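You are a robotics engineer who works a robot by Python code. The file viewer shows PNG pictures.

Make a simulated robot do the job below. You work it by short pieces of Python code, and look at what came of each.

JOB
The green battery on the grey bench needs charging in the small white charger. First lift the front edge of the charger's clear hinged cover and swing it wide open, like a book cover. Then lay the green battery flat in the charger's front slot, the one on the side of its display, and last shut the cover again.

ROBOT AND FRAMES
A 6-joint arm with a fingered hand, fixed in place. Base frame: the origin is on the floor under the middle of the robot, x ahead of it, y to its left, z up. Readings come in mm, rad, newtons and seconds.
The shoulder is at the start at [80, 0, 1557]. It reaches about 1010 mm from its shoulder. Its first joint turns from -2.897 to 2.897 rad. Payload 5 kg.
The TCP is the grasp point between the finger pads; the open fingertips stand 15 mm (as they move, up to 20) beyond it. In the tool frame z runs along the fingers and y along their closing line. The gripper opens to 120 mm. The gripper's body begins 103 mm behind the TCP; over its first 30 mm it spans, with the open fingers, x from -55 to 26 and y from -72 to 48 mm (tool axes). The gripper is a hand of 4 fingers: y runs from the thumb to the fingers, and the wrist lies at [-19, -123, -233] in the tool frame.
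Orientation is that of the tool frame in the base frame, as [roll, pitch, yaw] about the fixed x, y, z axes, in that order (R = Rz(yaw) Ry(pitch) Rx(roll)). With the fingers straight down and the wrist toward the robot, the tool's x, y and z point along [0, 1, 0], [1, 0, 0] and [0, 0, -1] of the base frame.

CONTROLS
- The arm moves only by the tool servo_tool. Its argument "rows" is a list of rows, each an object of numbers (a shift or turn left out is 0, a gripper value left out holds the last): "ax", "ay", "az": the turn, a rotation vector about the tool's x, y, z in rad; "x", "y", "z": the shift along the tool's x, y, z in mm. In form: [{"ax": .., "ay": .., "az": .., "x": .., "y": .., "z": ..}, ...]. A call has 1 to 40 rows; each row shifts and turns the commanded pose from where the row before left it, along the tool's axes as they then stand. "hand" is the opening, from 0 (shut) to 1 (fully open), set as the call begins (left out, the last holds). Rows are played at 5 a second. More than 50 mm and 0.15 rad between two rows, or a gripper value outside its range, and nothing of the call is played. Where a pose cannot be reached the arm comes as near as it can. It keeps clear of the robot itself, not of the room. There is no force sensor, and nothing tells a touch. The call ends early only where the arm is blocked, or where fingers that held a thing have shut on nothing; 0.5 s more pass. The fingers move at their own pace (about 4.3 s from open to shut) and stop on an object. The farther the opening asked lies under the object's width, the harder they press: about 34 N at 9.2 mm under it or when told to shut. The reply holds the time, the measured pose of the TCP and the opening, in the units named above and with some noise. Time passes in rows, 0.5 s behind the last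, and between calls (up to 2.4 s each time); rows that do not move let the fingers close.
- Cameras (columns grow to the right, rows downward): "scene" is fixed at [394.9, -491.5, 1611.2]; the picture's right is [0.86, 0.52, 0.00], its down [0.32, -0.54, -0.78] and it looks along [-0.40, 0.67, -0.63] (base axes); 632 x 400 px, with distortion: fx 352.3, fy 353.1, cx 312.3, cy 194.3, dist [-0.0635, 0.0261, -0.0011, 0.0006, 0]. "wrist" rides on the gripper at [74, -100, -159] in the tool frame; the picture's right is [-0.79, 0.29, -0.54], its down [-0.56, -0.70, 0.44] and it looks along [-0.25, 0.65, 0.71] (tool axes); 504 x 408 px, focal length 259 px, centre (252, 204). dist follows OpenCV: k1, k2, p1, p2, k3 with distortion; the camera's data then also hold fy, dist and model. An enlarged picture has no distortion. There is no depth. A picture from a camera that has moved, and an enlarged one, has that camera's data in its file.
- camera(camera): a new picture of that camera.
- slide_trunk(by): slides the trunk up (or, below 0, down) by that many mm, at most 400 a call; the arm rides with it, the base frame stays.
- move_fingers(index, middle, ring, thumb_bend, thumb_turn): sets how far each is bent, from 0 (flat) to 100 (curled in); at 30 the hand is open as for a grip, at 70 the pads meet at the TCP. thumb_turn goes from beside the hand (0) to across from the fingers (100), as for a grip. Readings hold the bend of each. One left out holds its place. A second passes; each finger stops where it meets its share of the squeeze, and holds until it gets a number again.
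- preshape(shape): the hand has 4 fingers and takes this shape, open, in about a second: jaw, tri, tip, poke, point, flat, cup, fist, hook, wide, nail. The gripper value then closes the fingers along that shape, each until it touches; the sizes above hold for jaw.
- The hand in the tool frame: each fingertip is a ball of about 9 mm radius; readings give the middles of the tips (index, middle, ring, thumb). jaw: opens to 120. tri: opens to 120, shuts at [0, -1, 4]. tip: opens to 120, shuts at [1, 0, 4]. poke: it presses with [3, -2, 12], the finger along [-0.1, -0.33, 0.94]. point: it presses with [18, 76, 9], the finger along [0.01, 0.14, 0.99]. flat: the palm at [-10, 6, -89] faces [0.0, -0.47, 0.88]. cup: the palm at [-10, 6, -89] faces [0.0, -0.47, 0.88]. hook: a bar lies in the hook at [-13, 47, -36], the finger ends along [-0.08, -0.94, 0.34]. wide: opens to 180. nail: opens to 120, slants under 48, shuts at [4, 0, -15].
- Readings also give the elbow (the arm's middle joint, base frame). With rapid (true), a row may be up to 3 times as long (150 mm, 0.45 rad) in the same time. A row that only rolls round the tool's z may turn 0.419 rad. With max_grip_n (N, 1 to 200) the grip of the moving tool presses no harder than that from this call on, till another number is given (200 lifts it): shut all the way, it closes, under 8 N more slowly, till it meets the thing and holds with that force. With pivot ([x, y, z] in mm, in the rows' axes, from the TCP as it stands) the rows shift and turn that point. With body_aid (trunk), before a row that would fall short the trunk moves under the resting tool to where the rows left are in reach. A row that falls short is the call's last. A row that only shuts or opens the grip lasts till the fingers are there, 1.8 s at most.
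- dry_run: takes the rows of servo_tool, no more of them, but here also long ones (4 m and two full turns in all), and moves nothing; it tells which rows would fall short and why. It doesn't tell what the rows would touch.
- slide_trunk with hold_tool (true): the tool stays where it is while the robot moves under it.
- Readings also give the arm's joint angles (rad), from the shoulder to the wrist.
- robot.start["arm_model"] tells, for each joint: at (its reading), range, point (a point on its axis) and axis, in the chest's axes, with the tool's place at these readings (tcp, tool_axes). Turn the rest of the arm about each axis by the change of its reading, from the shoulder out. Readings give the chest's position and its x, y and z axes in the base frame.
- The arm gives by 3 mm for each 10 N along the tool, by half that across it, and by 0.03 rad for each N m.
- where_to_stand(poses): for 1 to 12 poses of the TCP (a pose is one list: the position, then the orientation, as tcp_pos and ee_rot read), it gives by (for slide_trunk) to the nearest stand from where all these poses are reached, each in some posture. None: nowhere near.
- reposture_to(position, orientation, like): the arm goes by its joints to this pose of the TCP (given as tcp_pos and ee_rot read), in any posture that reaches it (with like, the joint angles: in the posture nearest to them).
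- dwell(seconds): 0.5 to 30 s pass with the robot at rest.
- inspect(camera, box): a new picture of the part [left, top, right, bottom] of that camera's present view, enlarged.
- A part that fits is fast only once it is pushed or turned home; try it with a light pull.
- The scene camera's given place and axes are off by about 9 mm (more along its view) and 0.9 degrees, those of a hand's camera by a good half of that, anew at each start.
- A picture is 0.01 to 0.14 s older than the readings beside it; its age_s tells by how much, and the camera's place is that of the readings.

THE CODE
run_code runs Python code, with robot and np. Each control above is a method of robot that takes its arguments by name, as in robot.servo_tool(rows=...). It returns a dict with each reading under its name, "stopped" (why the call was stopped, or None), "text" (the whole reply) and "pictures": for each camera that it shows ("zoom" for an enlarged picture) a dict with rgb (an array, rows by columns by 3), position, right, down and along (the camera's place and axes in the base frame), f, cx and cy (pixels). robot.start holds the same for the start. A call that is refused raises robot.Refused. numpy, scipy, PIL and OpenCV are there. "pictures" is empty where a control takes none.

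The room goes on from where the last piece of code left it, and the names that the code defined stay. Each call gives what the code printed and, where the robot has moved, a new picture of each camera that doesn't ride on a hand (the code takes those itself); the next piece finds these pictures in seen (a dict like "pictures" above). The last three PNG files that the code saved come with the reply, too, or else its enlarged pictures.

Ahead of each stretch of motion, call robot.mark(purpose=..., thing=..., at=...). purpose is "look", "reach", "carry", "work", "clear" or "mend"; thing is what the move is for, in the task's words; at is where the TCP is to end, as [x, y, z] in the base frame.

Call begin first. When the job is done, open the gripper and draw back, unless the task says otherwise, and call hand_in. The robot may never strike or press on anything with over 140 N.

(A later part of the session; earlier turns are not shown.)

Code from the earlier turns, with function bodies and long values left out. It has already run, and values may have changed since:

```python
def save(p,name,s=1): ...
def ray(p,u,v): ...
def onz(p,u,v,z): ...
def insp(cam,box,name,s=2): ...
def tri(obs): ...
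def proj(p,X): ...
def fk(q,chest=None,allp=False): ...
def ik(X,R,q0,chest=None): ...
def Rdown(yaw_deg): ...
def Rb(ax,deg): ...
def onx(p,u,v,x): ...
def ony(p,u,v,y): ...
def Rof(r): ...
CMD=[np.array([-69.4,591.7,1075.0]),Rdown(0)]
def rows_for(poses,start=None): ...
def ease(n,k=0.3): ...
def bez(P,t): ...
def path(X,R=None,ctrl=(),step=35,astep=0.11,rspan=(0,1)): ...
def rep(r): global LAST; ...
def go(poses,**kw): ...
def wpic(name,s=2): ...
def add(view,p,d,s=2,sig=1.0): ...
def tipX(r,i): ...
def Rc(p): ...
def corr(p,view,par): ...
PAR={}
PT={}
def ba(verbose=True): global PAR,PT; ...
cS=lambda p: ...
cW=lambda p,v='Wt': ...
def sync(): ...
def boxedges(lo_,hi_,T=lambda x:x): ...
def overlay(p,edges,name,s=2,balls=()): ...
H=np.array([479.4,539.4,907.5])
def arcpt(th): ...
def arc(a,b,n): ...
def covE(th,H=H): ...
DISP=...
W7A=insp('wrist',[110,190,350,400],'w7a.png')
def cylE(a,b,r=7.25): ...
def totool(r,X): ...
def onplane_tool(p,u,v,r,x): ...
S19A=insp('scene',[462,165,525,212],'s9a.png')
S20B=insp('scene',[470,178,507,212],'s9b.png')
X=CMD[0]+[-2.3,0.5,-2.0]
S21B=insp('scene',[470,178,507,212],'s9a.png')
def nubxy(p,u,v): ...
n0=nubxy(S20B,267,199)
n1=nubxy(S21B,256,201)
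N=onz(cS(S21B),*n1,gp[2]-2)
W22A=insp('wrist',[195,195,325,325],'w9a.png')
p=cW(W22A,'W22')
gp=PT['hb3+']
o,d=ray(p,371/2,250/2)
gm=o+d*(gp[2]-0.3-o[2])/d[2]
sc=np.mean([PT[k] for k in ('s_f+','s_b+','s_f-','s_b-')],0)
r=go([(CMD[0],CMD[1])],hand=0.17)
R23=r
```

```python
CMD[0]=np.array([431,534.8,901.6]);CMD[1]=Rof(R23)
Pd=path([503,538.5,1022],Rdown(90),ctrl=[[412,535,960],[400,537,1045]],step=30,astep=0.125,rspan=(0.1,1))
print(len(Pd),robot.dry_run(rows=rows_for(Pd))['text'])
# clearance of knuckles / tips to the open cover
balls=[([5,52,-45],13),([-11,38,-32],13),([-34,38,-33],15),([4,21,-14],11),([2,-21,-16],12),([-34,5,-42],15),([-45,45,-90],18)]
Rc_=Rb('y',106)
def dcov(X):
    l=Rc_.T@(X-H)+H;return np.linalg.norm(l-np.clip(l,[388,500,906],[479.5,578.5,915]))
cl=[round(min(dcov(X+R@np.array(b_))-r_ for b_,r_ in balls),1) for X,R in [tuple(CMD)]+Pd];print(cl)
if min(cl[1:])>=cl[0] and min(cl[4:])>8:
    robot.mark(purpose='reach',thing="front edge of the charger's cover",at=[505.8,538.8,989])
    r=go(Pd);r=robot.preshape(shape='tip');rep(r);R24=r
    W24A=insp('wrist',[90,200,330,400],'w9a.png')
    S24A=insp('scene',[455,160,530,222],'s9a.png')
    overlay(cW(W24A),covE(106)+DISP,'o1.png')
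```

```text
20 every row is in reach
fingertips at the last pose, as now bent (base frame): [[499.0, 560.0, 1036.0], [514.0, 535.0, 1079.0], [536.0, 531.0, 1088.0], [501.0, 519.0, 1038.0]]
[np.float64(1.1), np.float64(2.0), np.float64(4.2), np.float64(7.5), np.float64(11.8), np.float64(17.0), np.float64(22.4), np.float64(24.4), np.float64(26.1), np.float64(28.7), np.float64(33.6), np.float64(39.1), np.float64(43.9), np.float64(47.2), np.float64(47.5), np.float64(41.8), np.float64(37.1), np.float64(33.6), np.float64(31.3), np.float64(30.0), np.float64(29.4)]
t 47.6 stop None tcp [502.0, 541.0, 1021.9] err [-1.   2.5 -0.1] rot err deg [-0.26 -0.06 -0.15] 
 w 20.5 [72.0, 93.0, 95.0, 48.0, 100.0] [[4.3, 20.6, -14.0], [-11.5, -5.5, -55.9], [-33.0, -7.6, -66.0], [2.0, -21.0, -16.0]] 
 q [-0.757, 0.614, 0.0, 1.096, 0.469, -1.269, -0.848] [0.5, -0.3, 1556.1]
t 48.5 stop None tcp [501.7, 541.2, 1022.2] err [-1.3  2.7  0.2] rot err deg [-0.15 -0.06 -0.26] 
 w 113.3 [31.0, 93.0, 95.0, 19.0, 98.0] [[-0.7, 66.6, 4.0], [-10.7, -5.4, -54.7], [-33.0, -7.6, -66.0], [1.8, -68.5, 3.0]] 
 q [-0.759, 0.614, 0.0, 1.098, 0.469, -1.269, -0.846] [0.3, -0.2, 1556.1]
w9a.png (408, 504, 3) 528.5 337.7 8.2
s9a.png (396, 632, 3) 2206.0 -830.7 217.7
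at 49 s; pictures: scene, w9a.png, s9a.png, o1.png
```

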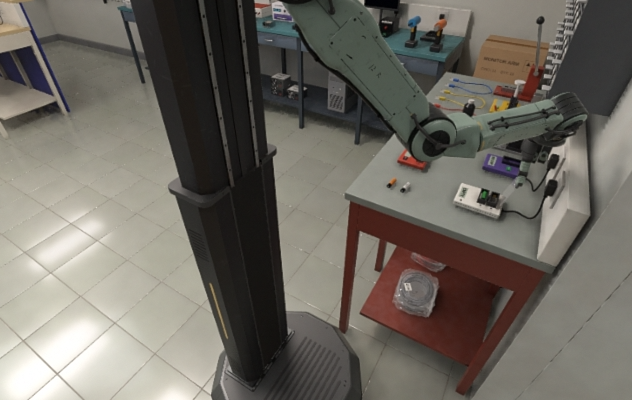

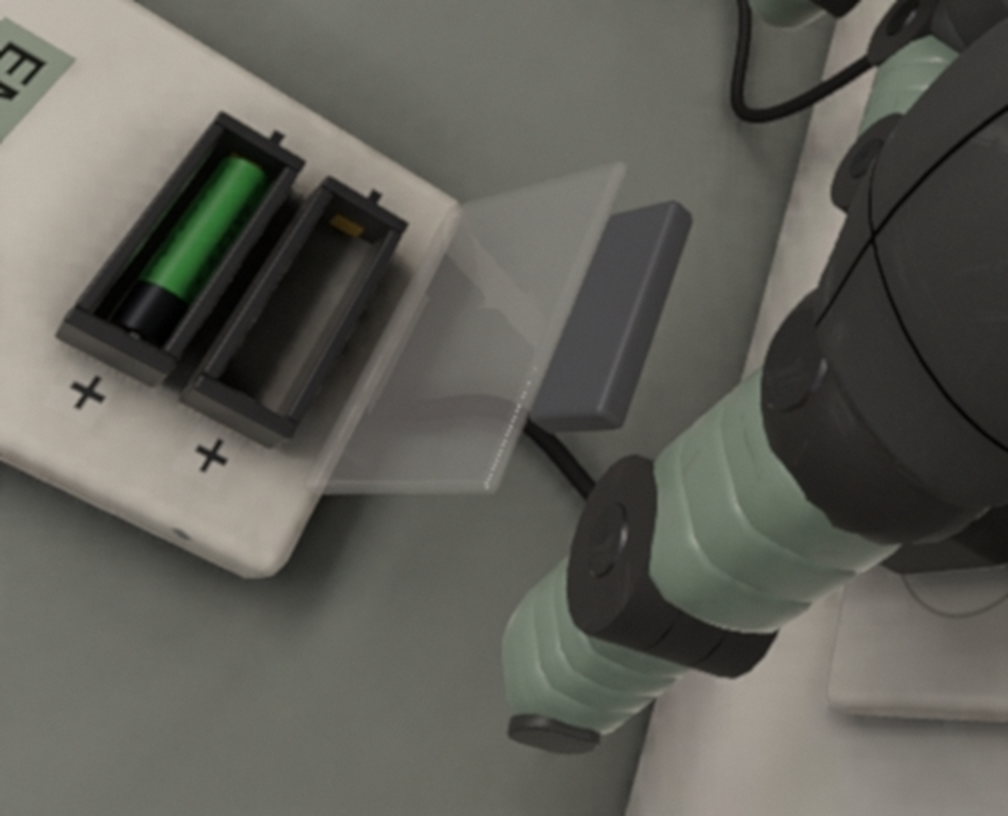

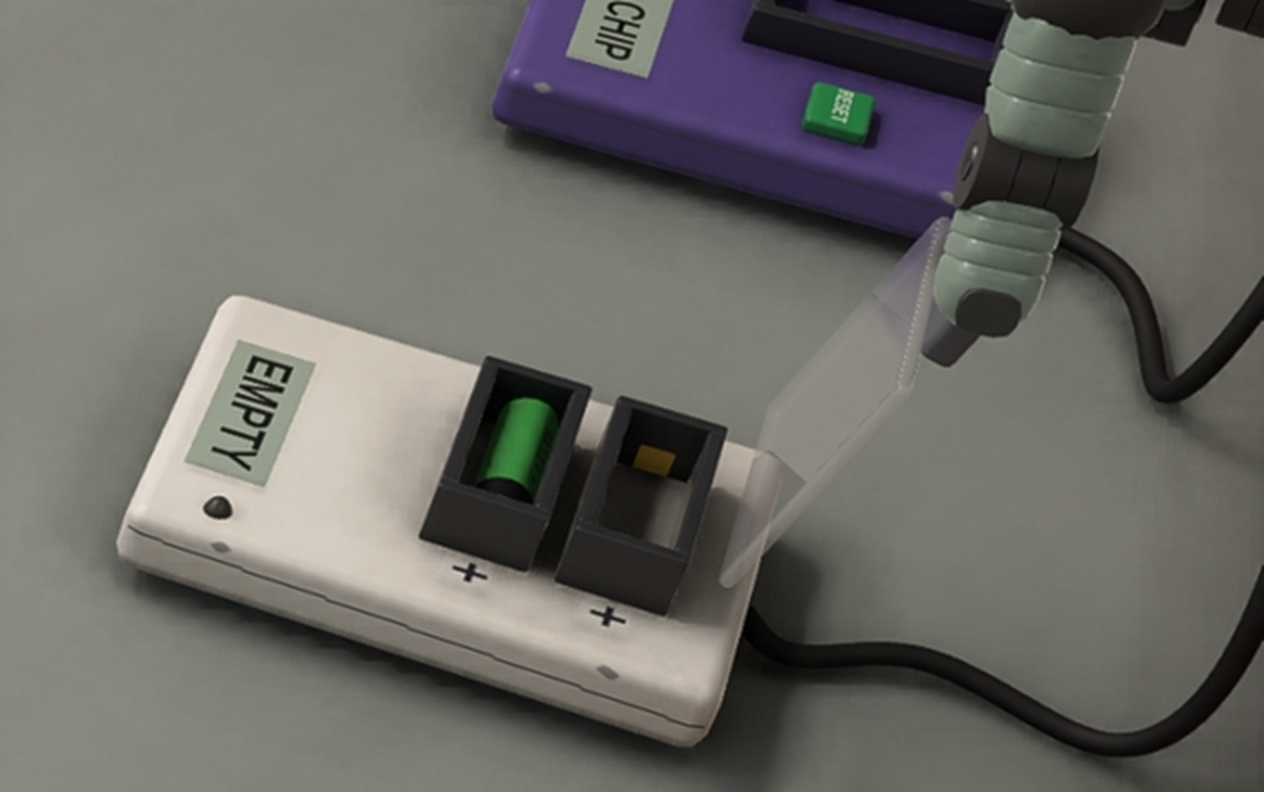

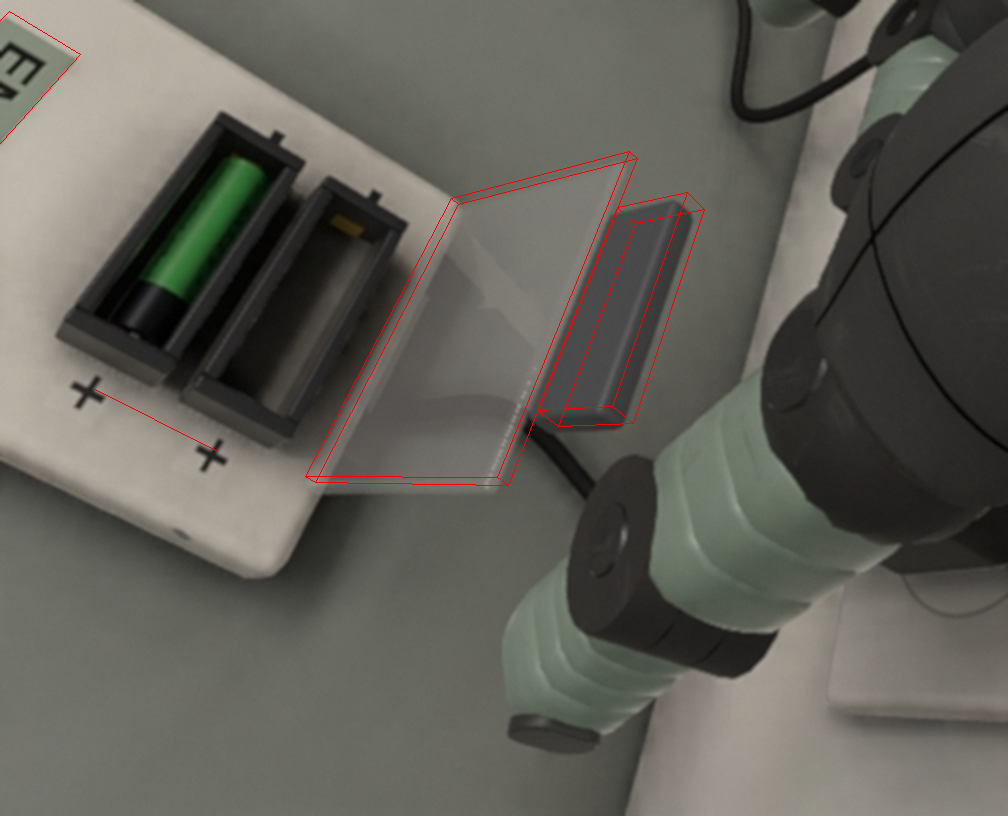

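```python
add('W24',W24A,{'plus1':(87,393),'plus2':(211,455),'disp_b+':(75,59),'screw2':(181,534)});add('W7',W7A,{'plus1':(40,359),'plus2':(169,429),'screw2':(138,511)})
add('W24',W24A,{'tabo':(575,422)},sig=2);add('W7',W7A,{'tabo':(572,380)},sig=2);add('S',S19A,{'tabo':(1055,350)},sig=2)
ba(False);T=PT['tabo'];print(T,PAR['W24'],PAR['W7'],'hinge',ony(cS(S20B),907/2,643/2,500))
CMD[0]=np.array([502.3,540.6,1022.0]);CMD[1]=Rof(R24)
Xg=np.array([T[0]+0.6,539.0,T[2]+4.8]);print(Xg)
assert np.linalg.norm(Xg-[506,539,988])<4
robot.mark(purpose='reach',thing="front edge of the charger's cover",at=[float(v) for v in Xg])
r=go(path(Xg,Rdown(90),step=6.5),hand=0.53);R25=r
W25A=insp('wrist',[170,190,330,340],'w9a.png')
S25A=insp('scene',[480,160,545,210],'s9a.png');print(tipX(r,0),tipX(r,3))
```

```text
[506.07 514.71 983.01] [ 0.71 -0.06  0.17  0.02  0.13 -0.03] [-0.42 -0.48  0.08  0.08 -0.05  0.05] hinge [481.55 500.   907.17]
[506.67 539.   987.81]
t 51.7 stop None tcp [506.5, 538.1, 987.4] err [-0.17 -0.9  -0.41] rot err deg [-0.21 -0.06  0.15] 
 w 62.8 [49.0, 93.0, 95.0, 49.0, 100.0] [[-0.1, 39.6, 4.6], [-11.6, -5.5, -55.8], [-33.3, -8.4, -64.4], [0.1, -41.1, 3.8]] 
 q [-0.75, 0.623, 0.0, 0.983, 0.494, -1.182, -0.916] [0.4, -0.2, 1556.1]
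w9a.png (408, 504, 3) 704.7 257.4 38.1
s9a.png (396, 632, 3) 2731.1 -1265.3 270.3
[506.5  577.68 982.66] [506.51 496.99 983.75]
at 52 s; pictures: scene, w9a.png, s9a.png
```

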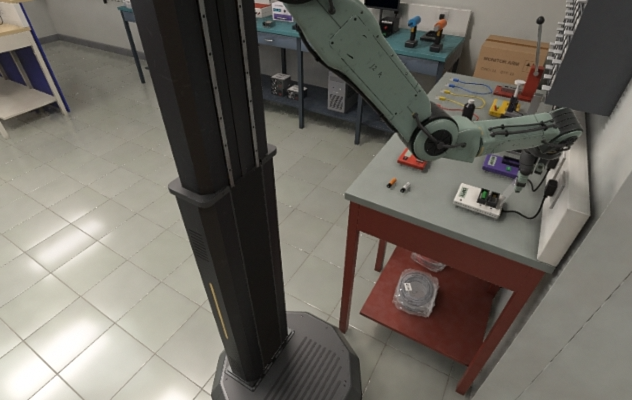

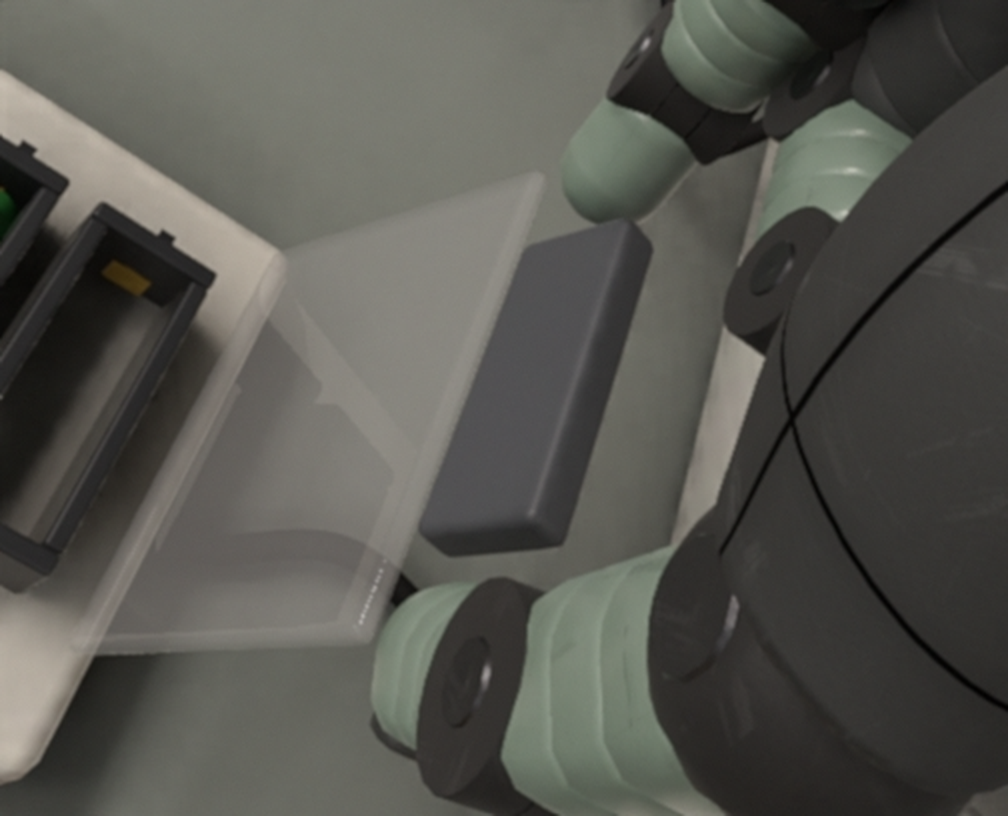

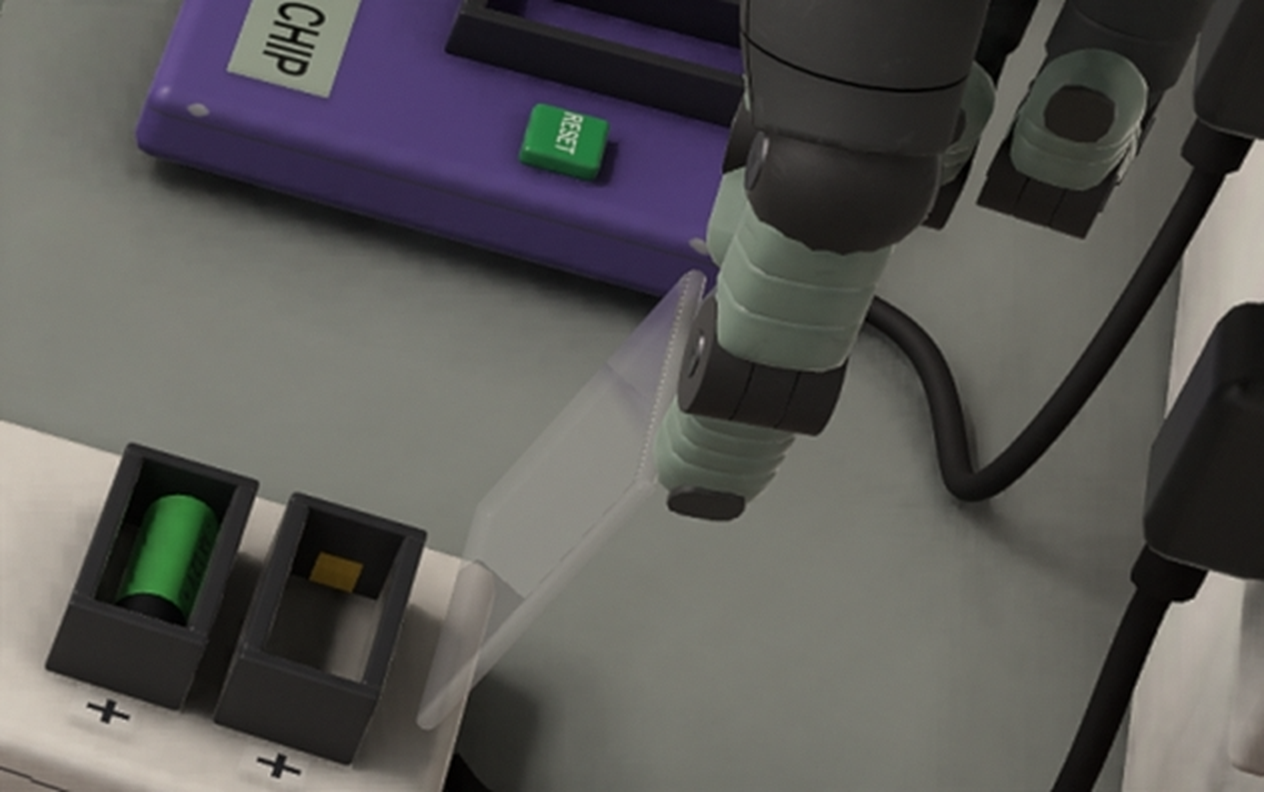

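```python
robot.mark(purpose='work',thing="charger's cover",at=[398.4,539,915])
X=CMD[0]+[-0.3,0.5,0.6]
r=go([(X,CMD[1])]*3,hand=0.3,max_grip_n=4);R26=r
W26A=insp('wrist',[170,190,330,340],'w9a.png')
if 44<r['width']<50 and not r['stopped']:
    H2=np.array([480.2,906.3+4.4]);A=np.array([X[0],X[2]])-H2;B=np.array([398.4,915.3])-H2
    a0,a1=np.arctan2(A[1],A[0]),np.arctan2(B[1],B[0]);r0,r1=np.linalg.norm(A),np.linalg.norm(B);print(np.degrees([a0,a1]),r0,r1)
    Pz=[]
    for s in ease(17,0.3):
        an=a0+(a1-a0)*s;rr=r0+(r1-r0)*s;Pz.append((np.array([H2[0]+rr*np.cos(an),X[1],H2[1]+rr*np.sin(an)]),CMD[1]))
    r=go(Pz);R27=r
W27A=insp('wrist',[170,190,330,340],'w9b.png')
S27A=insp('scene',[455,165,515,215],'s9a.png')
```

```text
t 53.4 stop None tcp [506.1, 538.3, 987.3] err [-0.27 -1.2  -1.11] rot err deg [-0.26  0.06  0.15] 
 w 48.2 [54.0, 98.0, 100.0, 53.0, 100.0] [[0.7, 31.7, 3.7], [-11.2, -3.7, -65.6], [-32.5, -7.1, -74.2], [0.5, -34.0, 2.8]] 
 q [-0.75, 0.623, 0.0, 0.983, 0.494, -1.182, -0.915] [0.4, -0.1, 1556.1]
w9a.png (408, 504, 3) 704.7 257.4 38.1
[ 71.38 176.78] 81.99515639756237 81.92923776039908
t 57.2 stop None tcp [398.6, 539.2, 916.5] err [ 0.2 -0.3  1.2] rot err deg [-0.21 -0.06  0.15] 
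 w 45.9 [54.0, 98.0, 100.0, 54.0, 100.0] [[0.5, 32.5, 5.0], [-11.2, -3.7, -65.6], [-32.5, -7.1, -74.2], [0.5, -34.0, 2.8]] 
 q [-0.888, 0.408, 0.0, 1.133, 0.449, -1.061, -0.81] [-0.0, 0.1, 1556.1]
w9b.png (408, 504, 3) 704.7 257.4 38.1
s9a.png (396, 632, 3) 2745.2 -1049.3 230.8
at 57 s; pictures: scene, w9a.png, w9b.png, s9a.png
```

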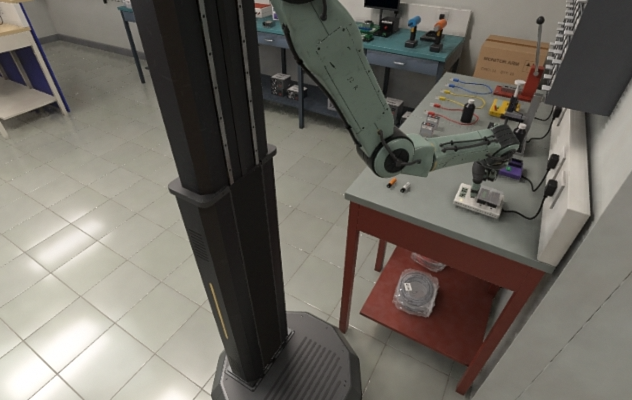

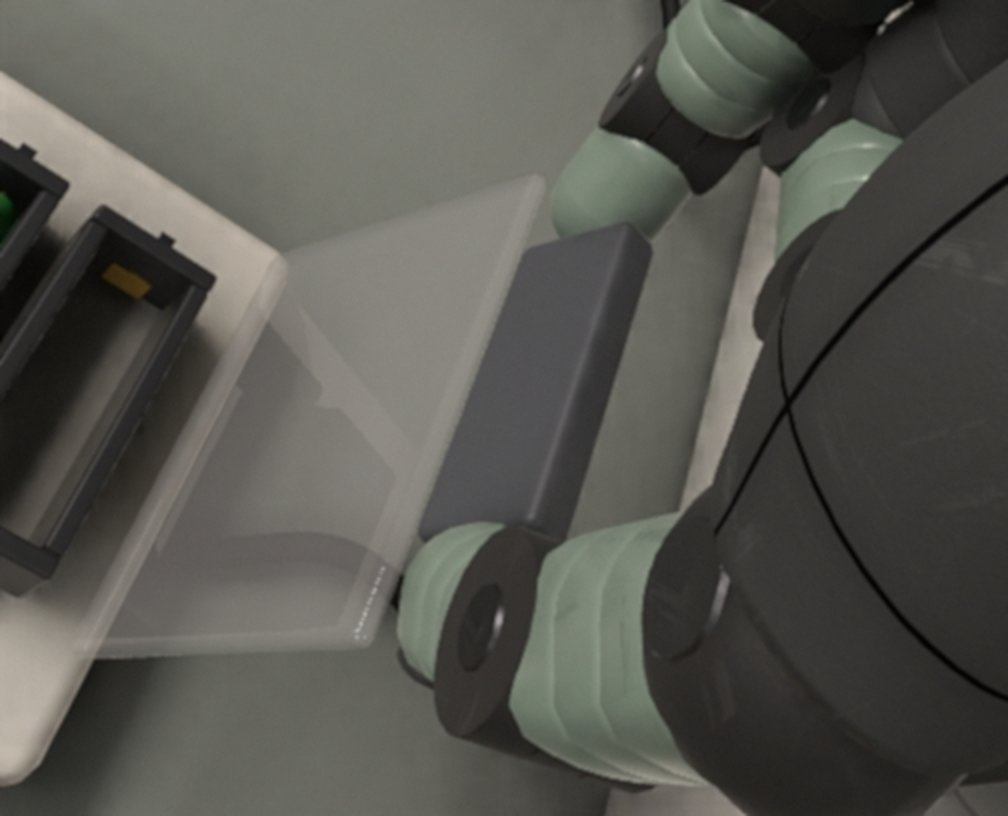

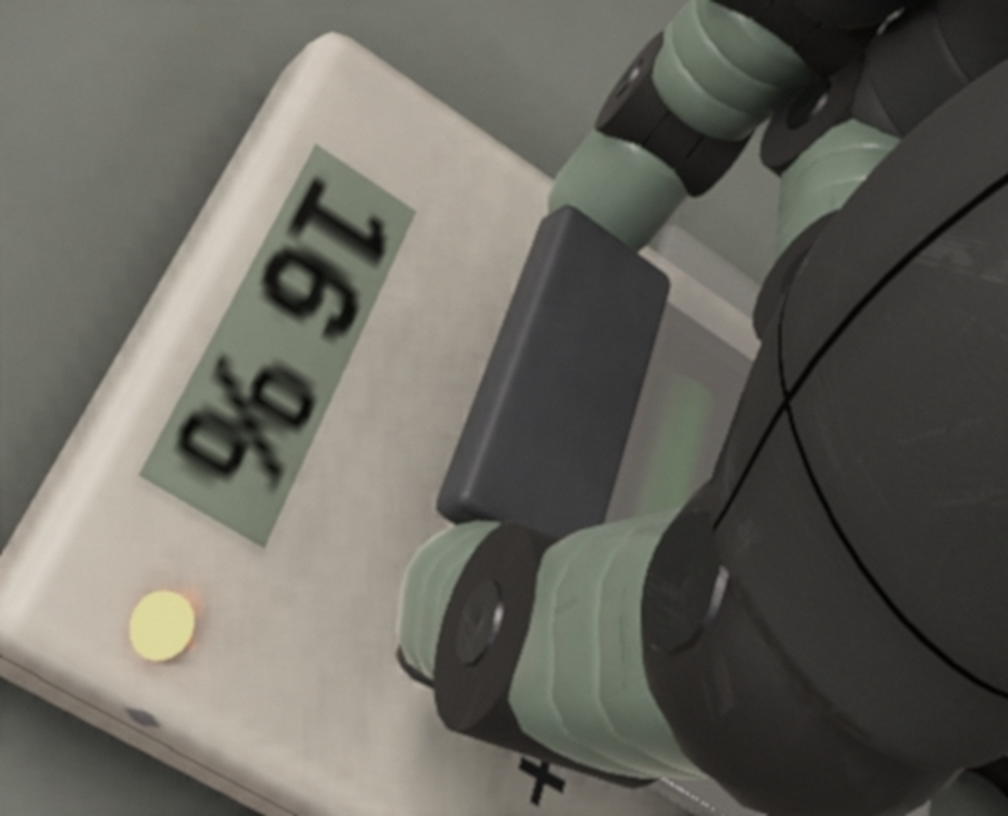

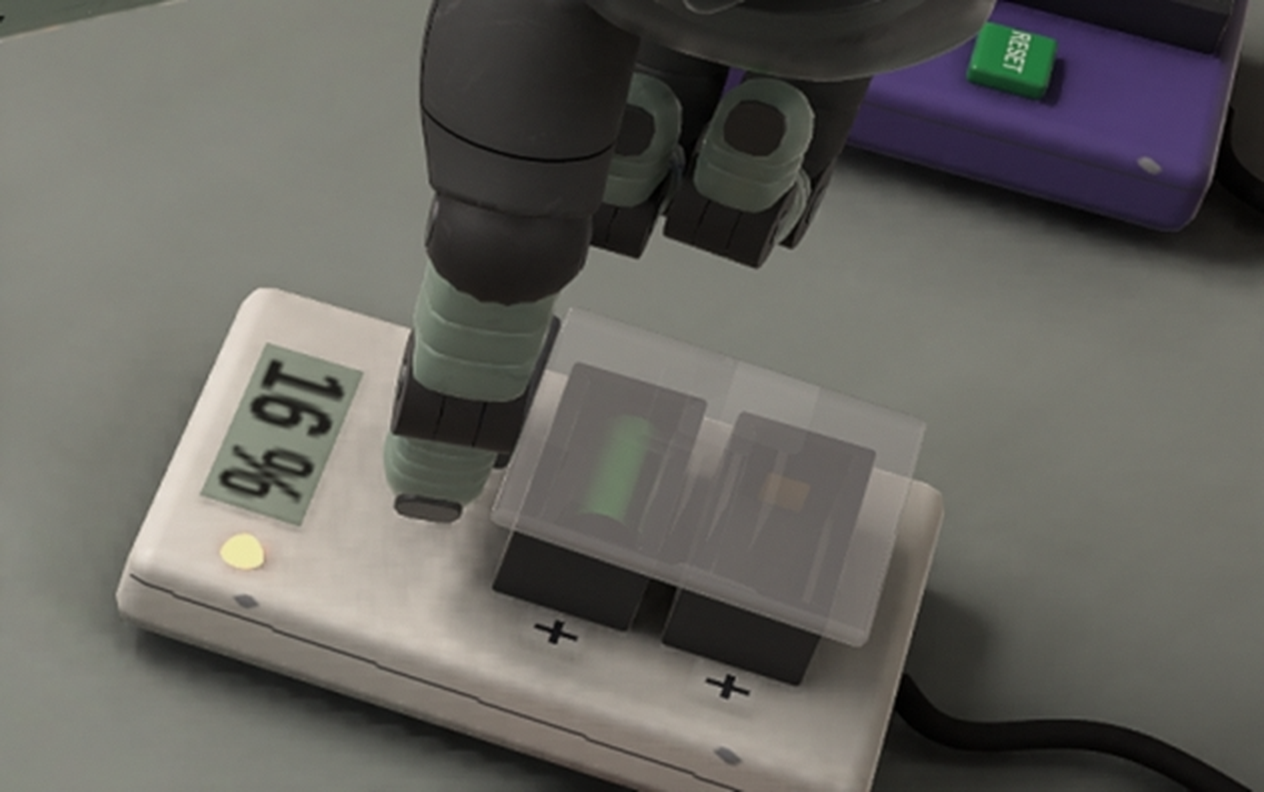

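```python
X=CMD[0]+[0,0,-3.0]
robot.mark(purpose='work',thing="charger's cover",at=[float(v) for v in X])
r=go([((X+CMD[0])/2,CMD[1]),(X,CMD[1])])
S28A=insp('scene',[455,165,515,215],'s9b.png')
robot.mark(purpose='clear',thing="charger's cover",at=[320,520,1060])
r=go([(X,CMD[1])],hand=0.56)
S29A=insp('scene',[455,165,515,215],'s9a.png')
W29A=insp('wrist',[170,190,330,340],'w9b.png')
```

```text
t 57.9 stop None tcp [397.8, 538.8, 913.4] err [-0.6 -0.7  1.1] rot err deg [-0.21 -0.06  0.15] 
 w 45.9 [54.0, 98.0, 100.0, 54.0, 100.0] [[0.5, 32.5, 5.0], [-11.2, -3.7, -65.6], [-32.5, -7.1, -74.2], [0.5, -34.0, 2.8]] 
 q [-0.888, 0.41, 0.0, 1.122, 0.452, -1.052, -0.817] [-0.0, -0.0, 1556.1]
s9b.png (396, 632, 3) 2745.2 -1049.3 230.8
t 59.5 stop None tcp [398.2, 537.2, 913.2] err [-0.2 -2.3  0.9] rot err deg [-0.21 -0.06  0.15] 
 w 67.8 [47.0, 93.0, 95.0, 48.0, 100.0] [[0.2, 43.0, 4.6], [-10.7, -5.0, -55.9], [-33.6, -8.5, -66.0], [0.0, -43.8, 3.5]] 
 q [-0.887, 0.41, 0.0, 1.121, 0.452, -1.054, -0.817] [0.3, -0.3, 1556.1]
s9a.png (396, 632, 3) 2745.2 -1049.3 230.8
w9b.png (408, 504, 3) 704.7 257.4 38.1
at 60 s; pictures: scene, s9b.png, s9a.png, w9b.png
```

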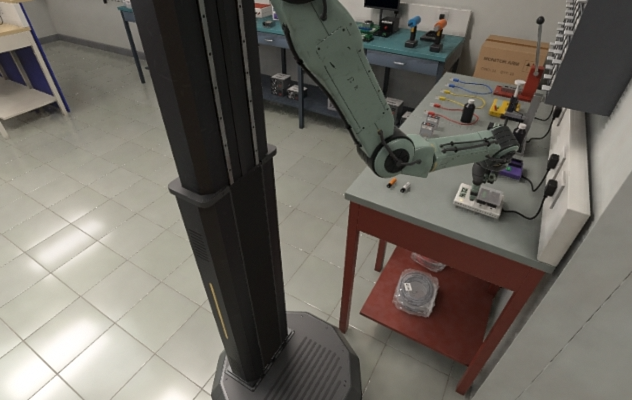

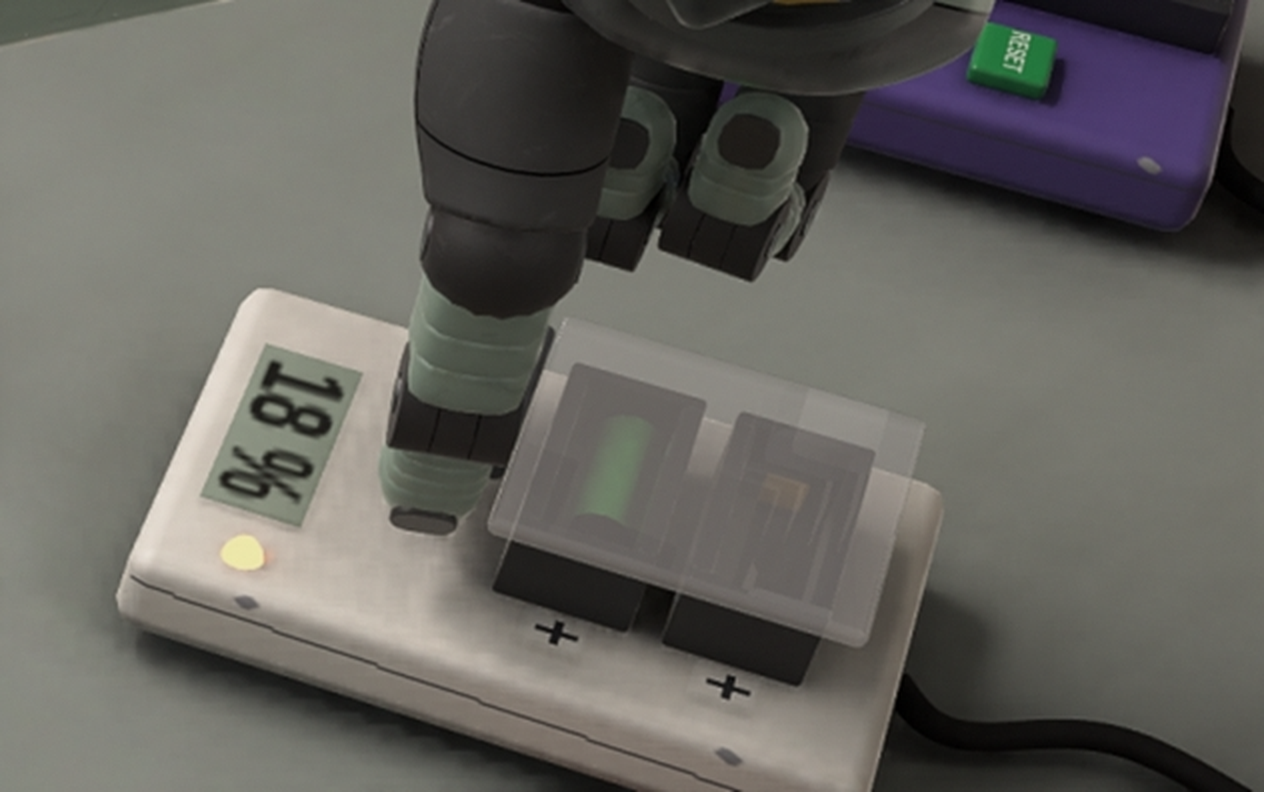

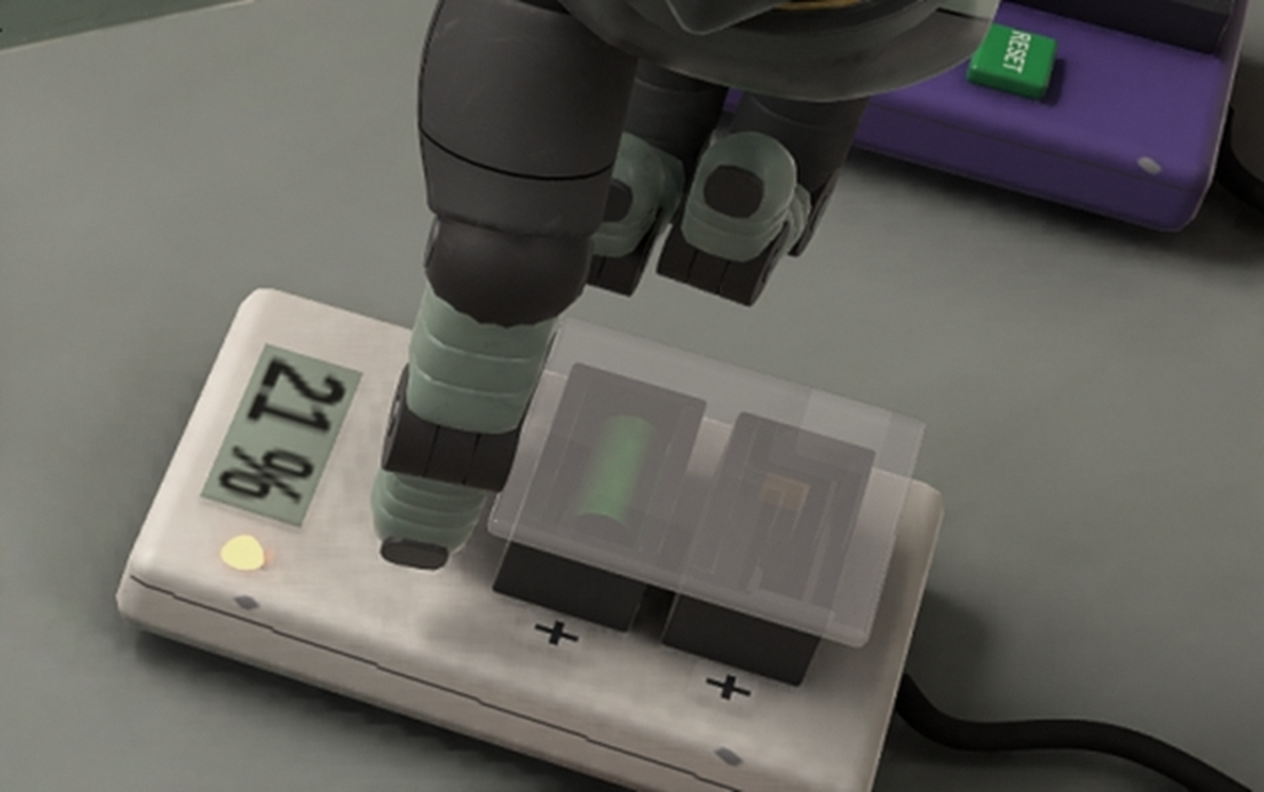

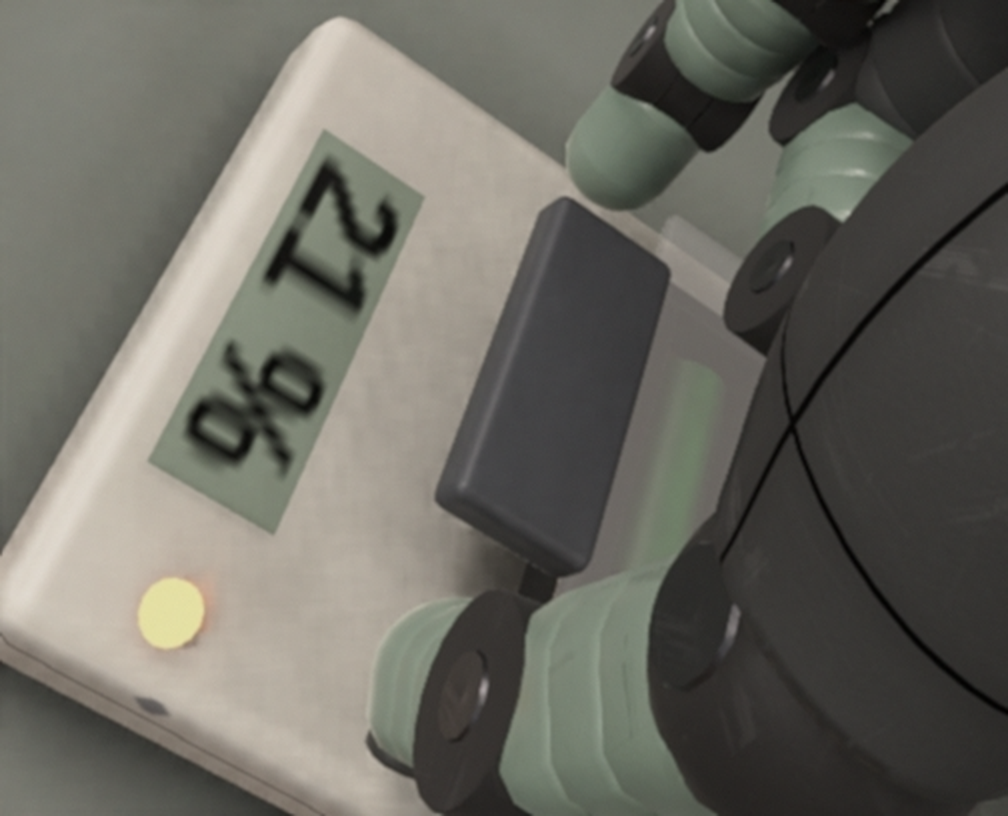

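```python
robot.mark(purpose='clear',thing="charger's cover",at=[320,530,1060])
r=go(path([320,530,1060],ctrl=[[392,539,1010]],step=30),hand=1.0)
SF=insp('scene',[440,170,520,230],'s9a.png')
SG=insp('scene',[340,110,560,260],'s9b.png')
WF=wpic('wf.png')
```

```text
t 61.6 stop None tcp [320.7, 527.5, 1061.4] err [ 0.7 -2.5  1.4] rot err deg [-0.21 -0.06  0.15] 
 w 114.0 [31.0, 93.0, 95.0, 30.0, 97.0] [[0.0, 68.1, 2.2], [-10.7, -5.0, -55.9], [-33.6, -8.5, -66.0], [-0.1, -69.6, 2.2]] 
 q [-1.002, 0.304, 0.0, 1.723, 0.332, -1.471, -0.511] [0.6, -0.1, 1556.1]
s9a.png (396, 632, 3) 2285.0 -788.1 159.3
s9b.png (396, 632, 3) 906.7 -47.2 221.7
at 63 s; pictures: scene, s9a.png, s9b.png, wf.png
```

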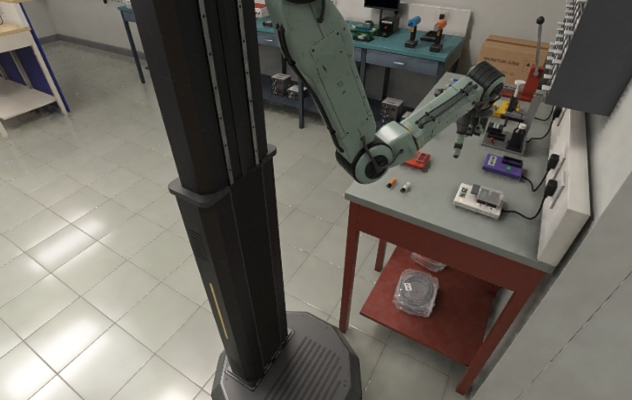

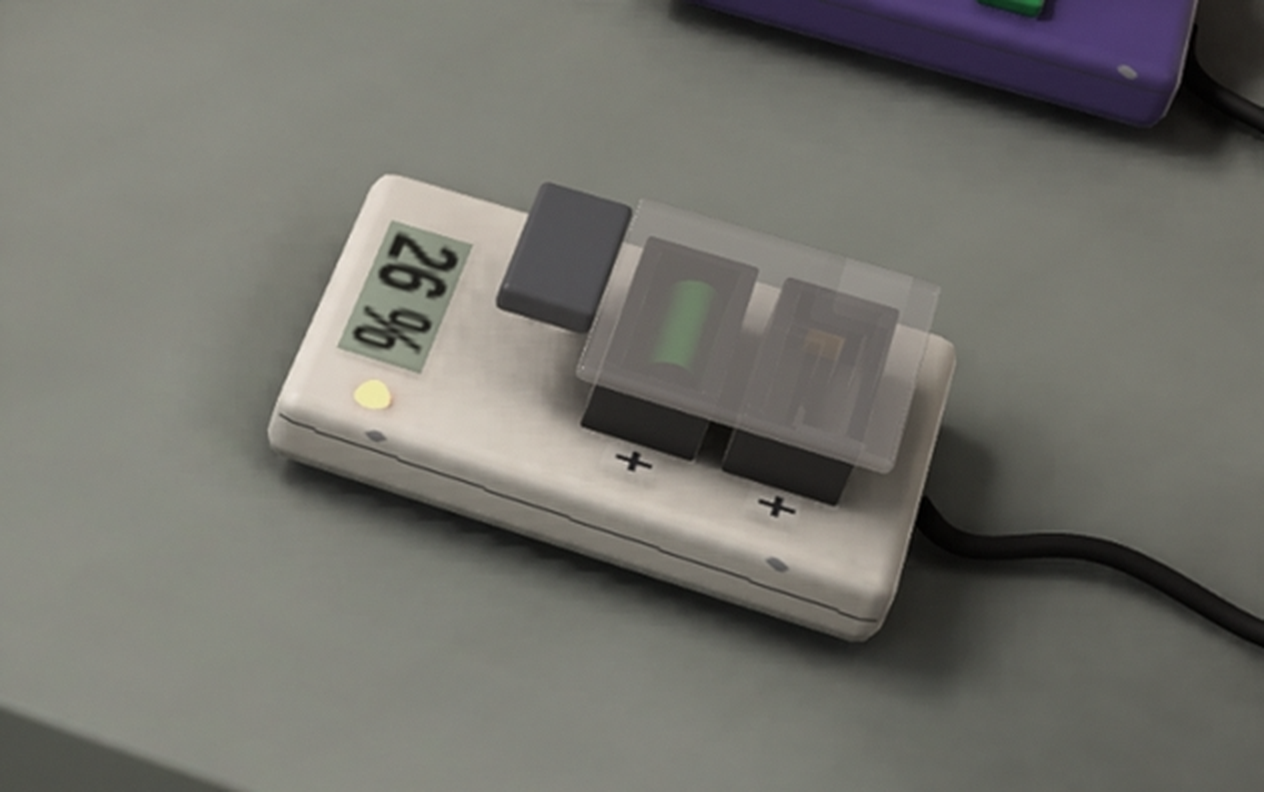

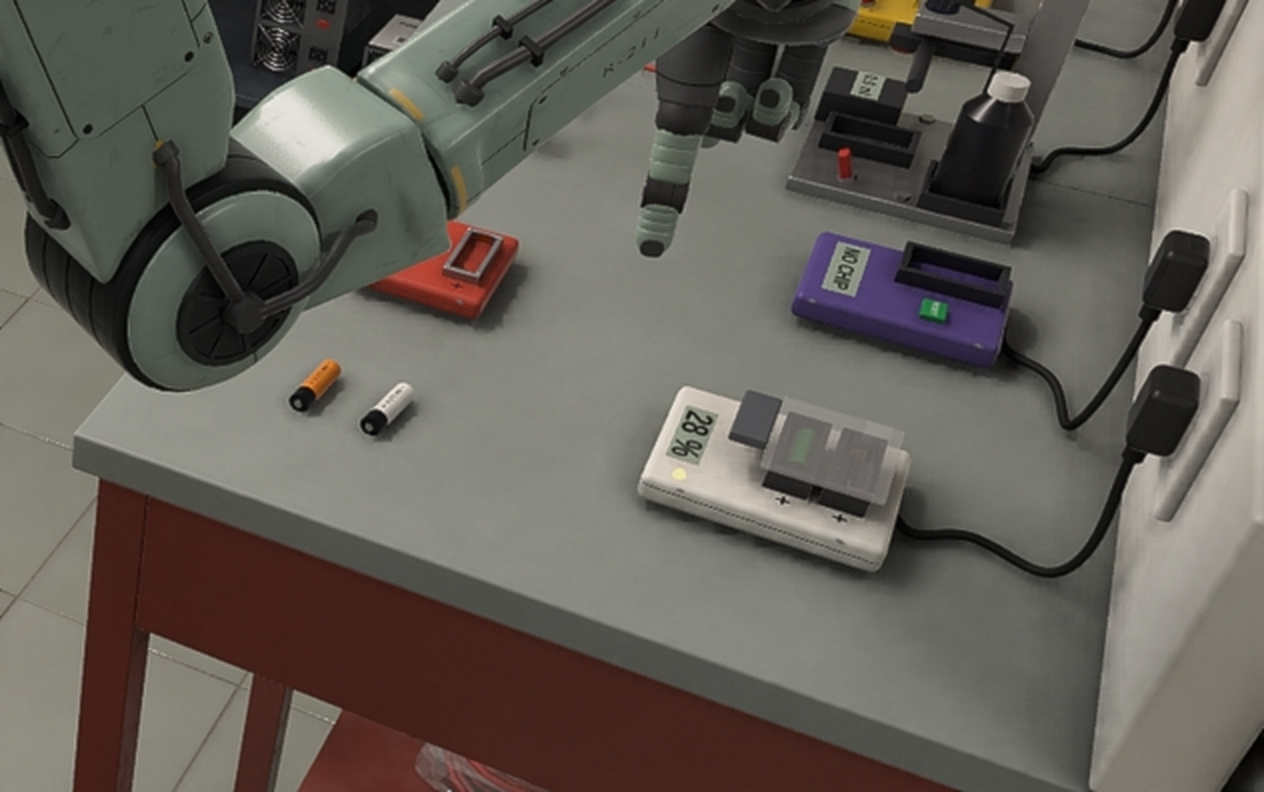

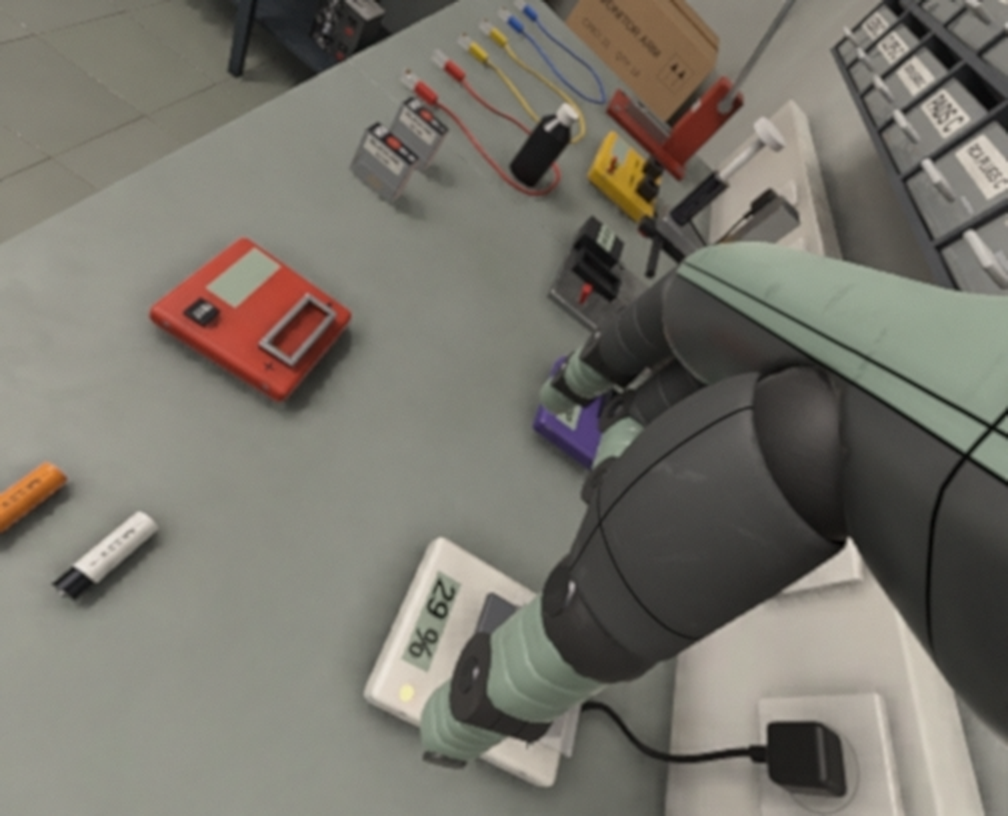

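Request:
hand_in()

```text
Handed in.
```

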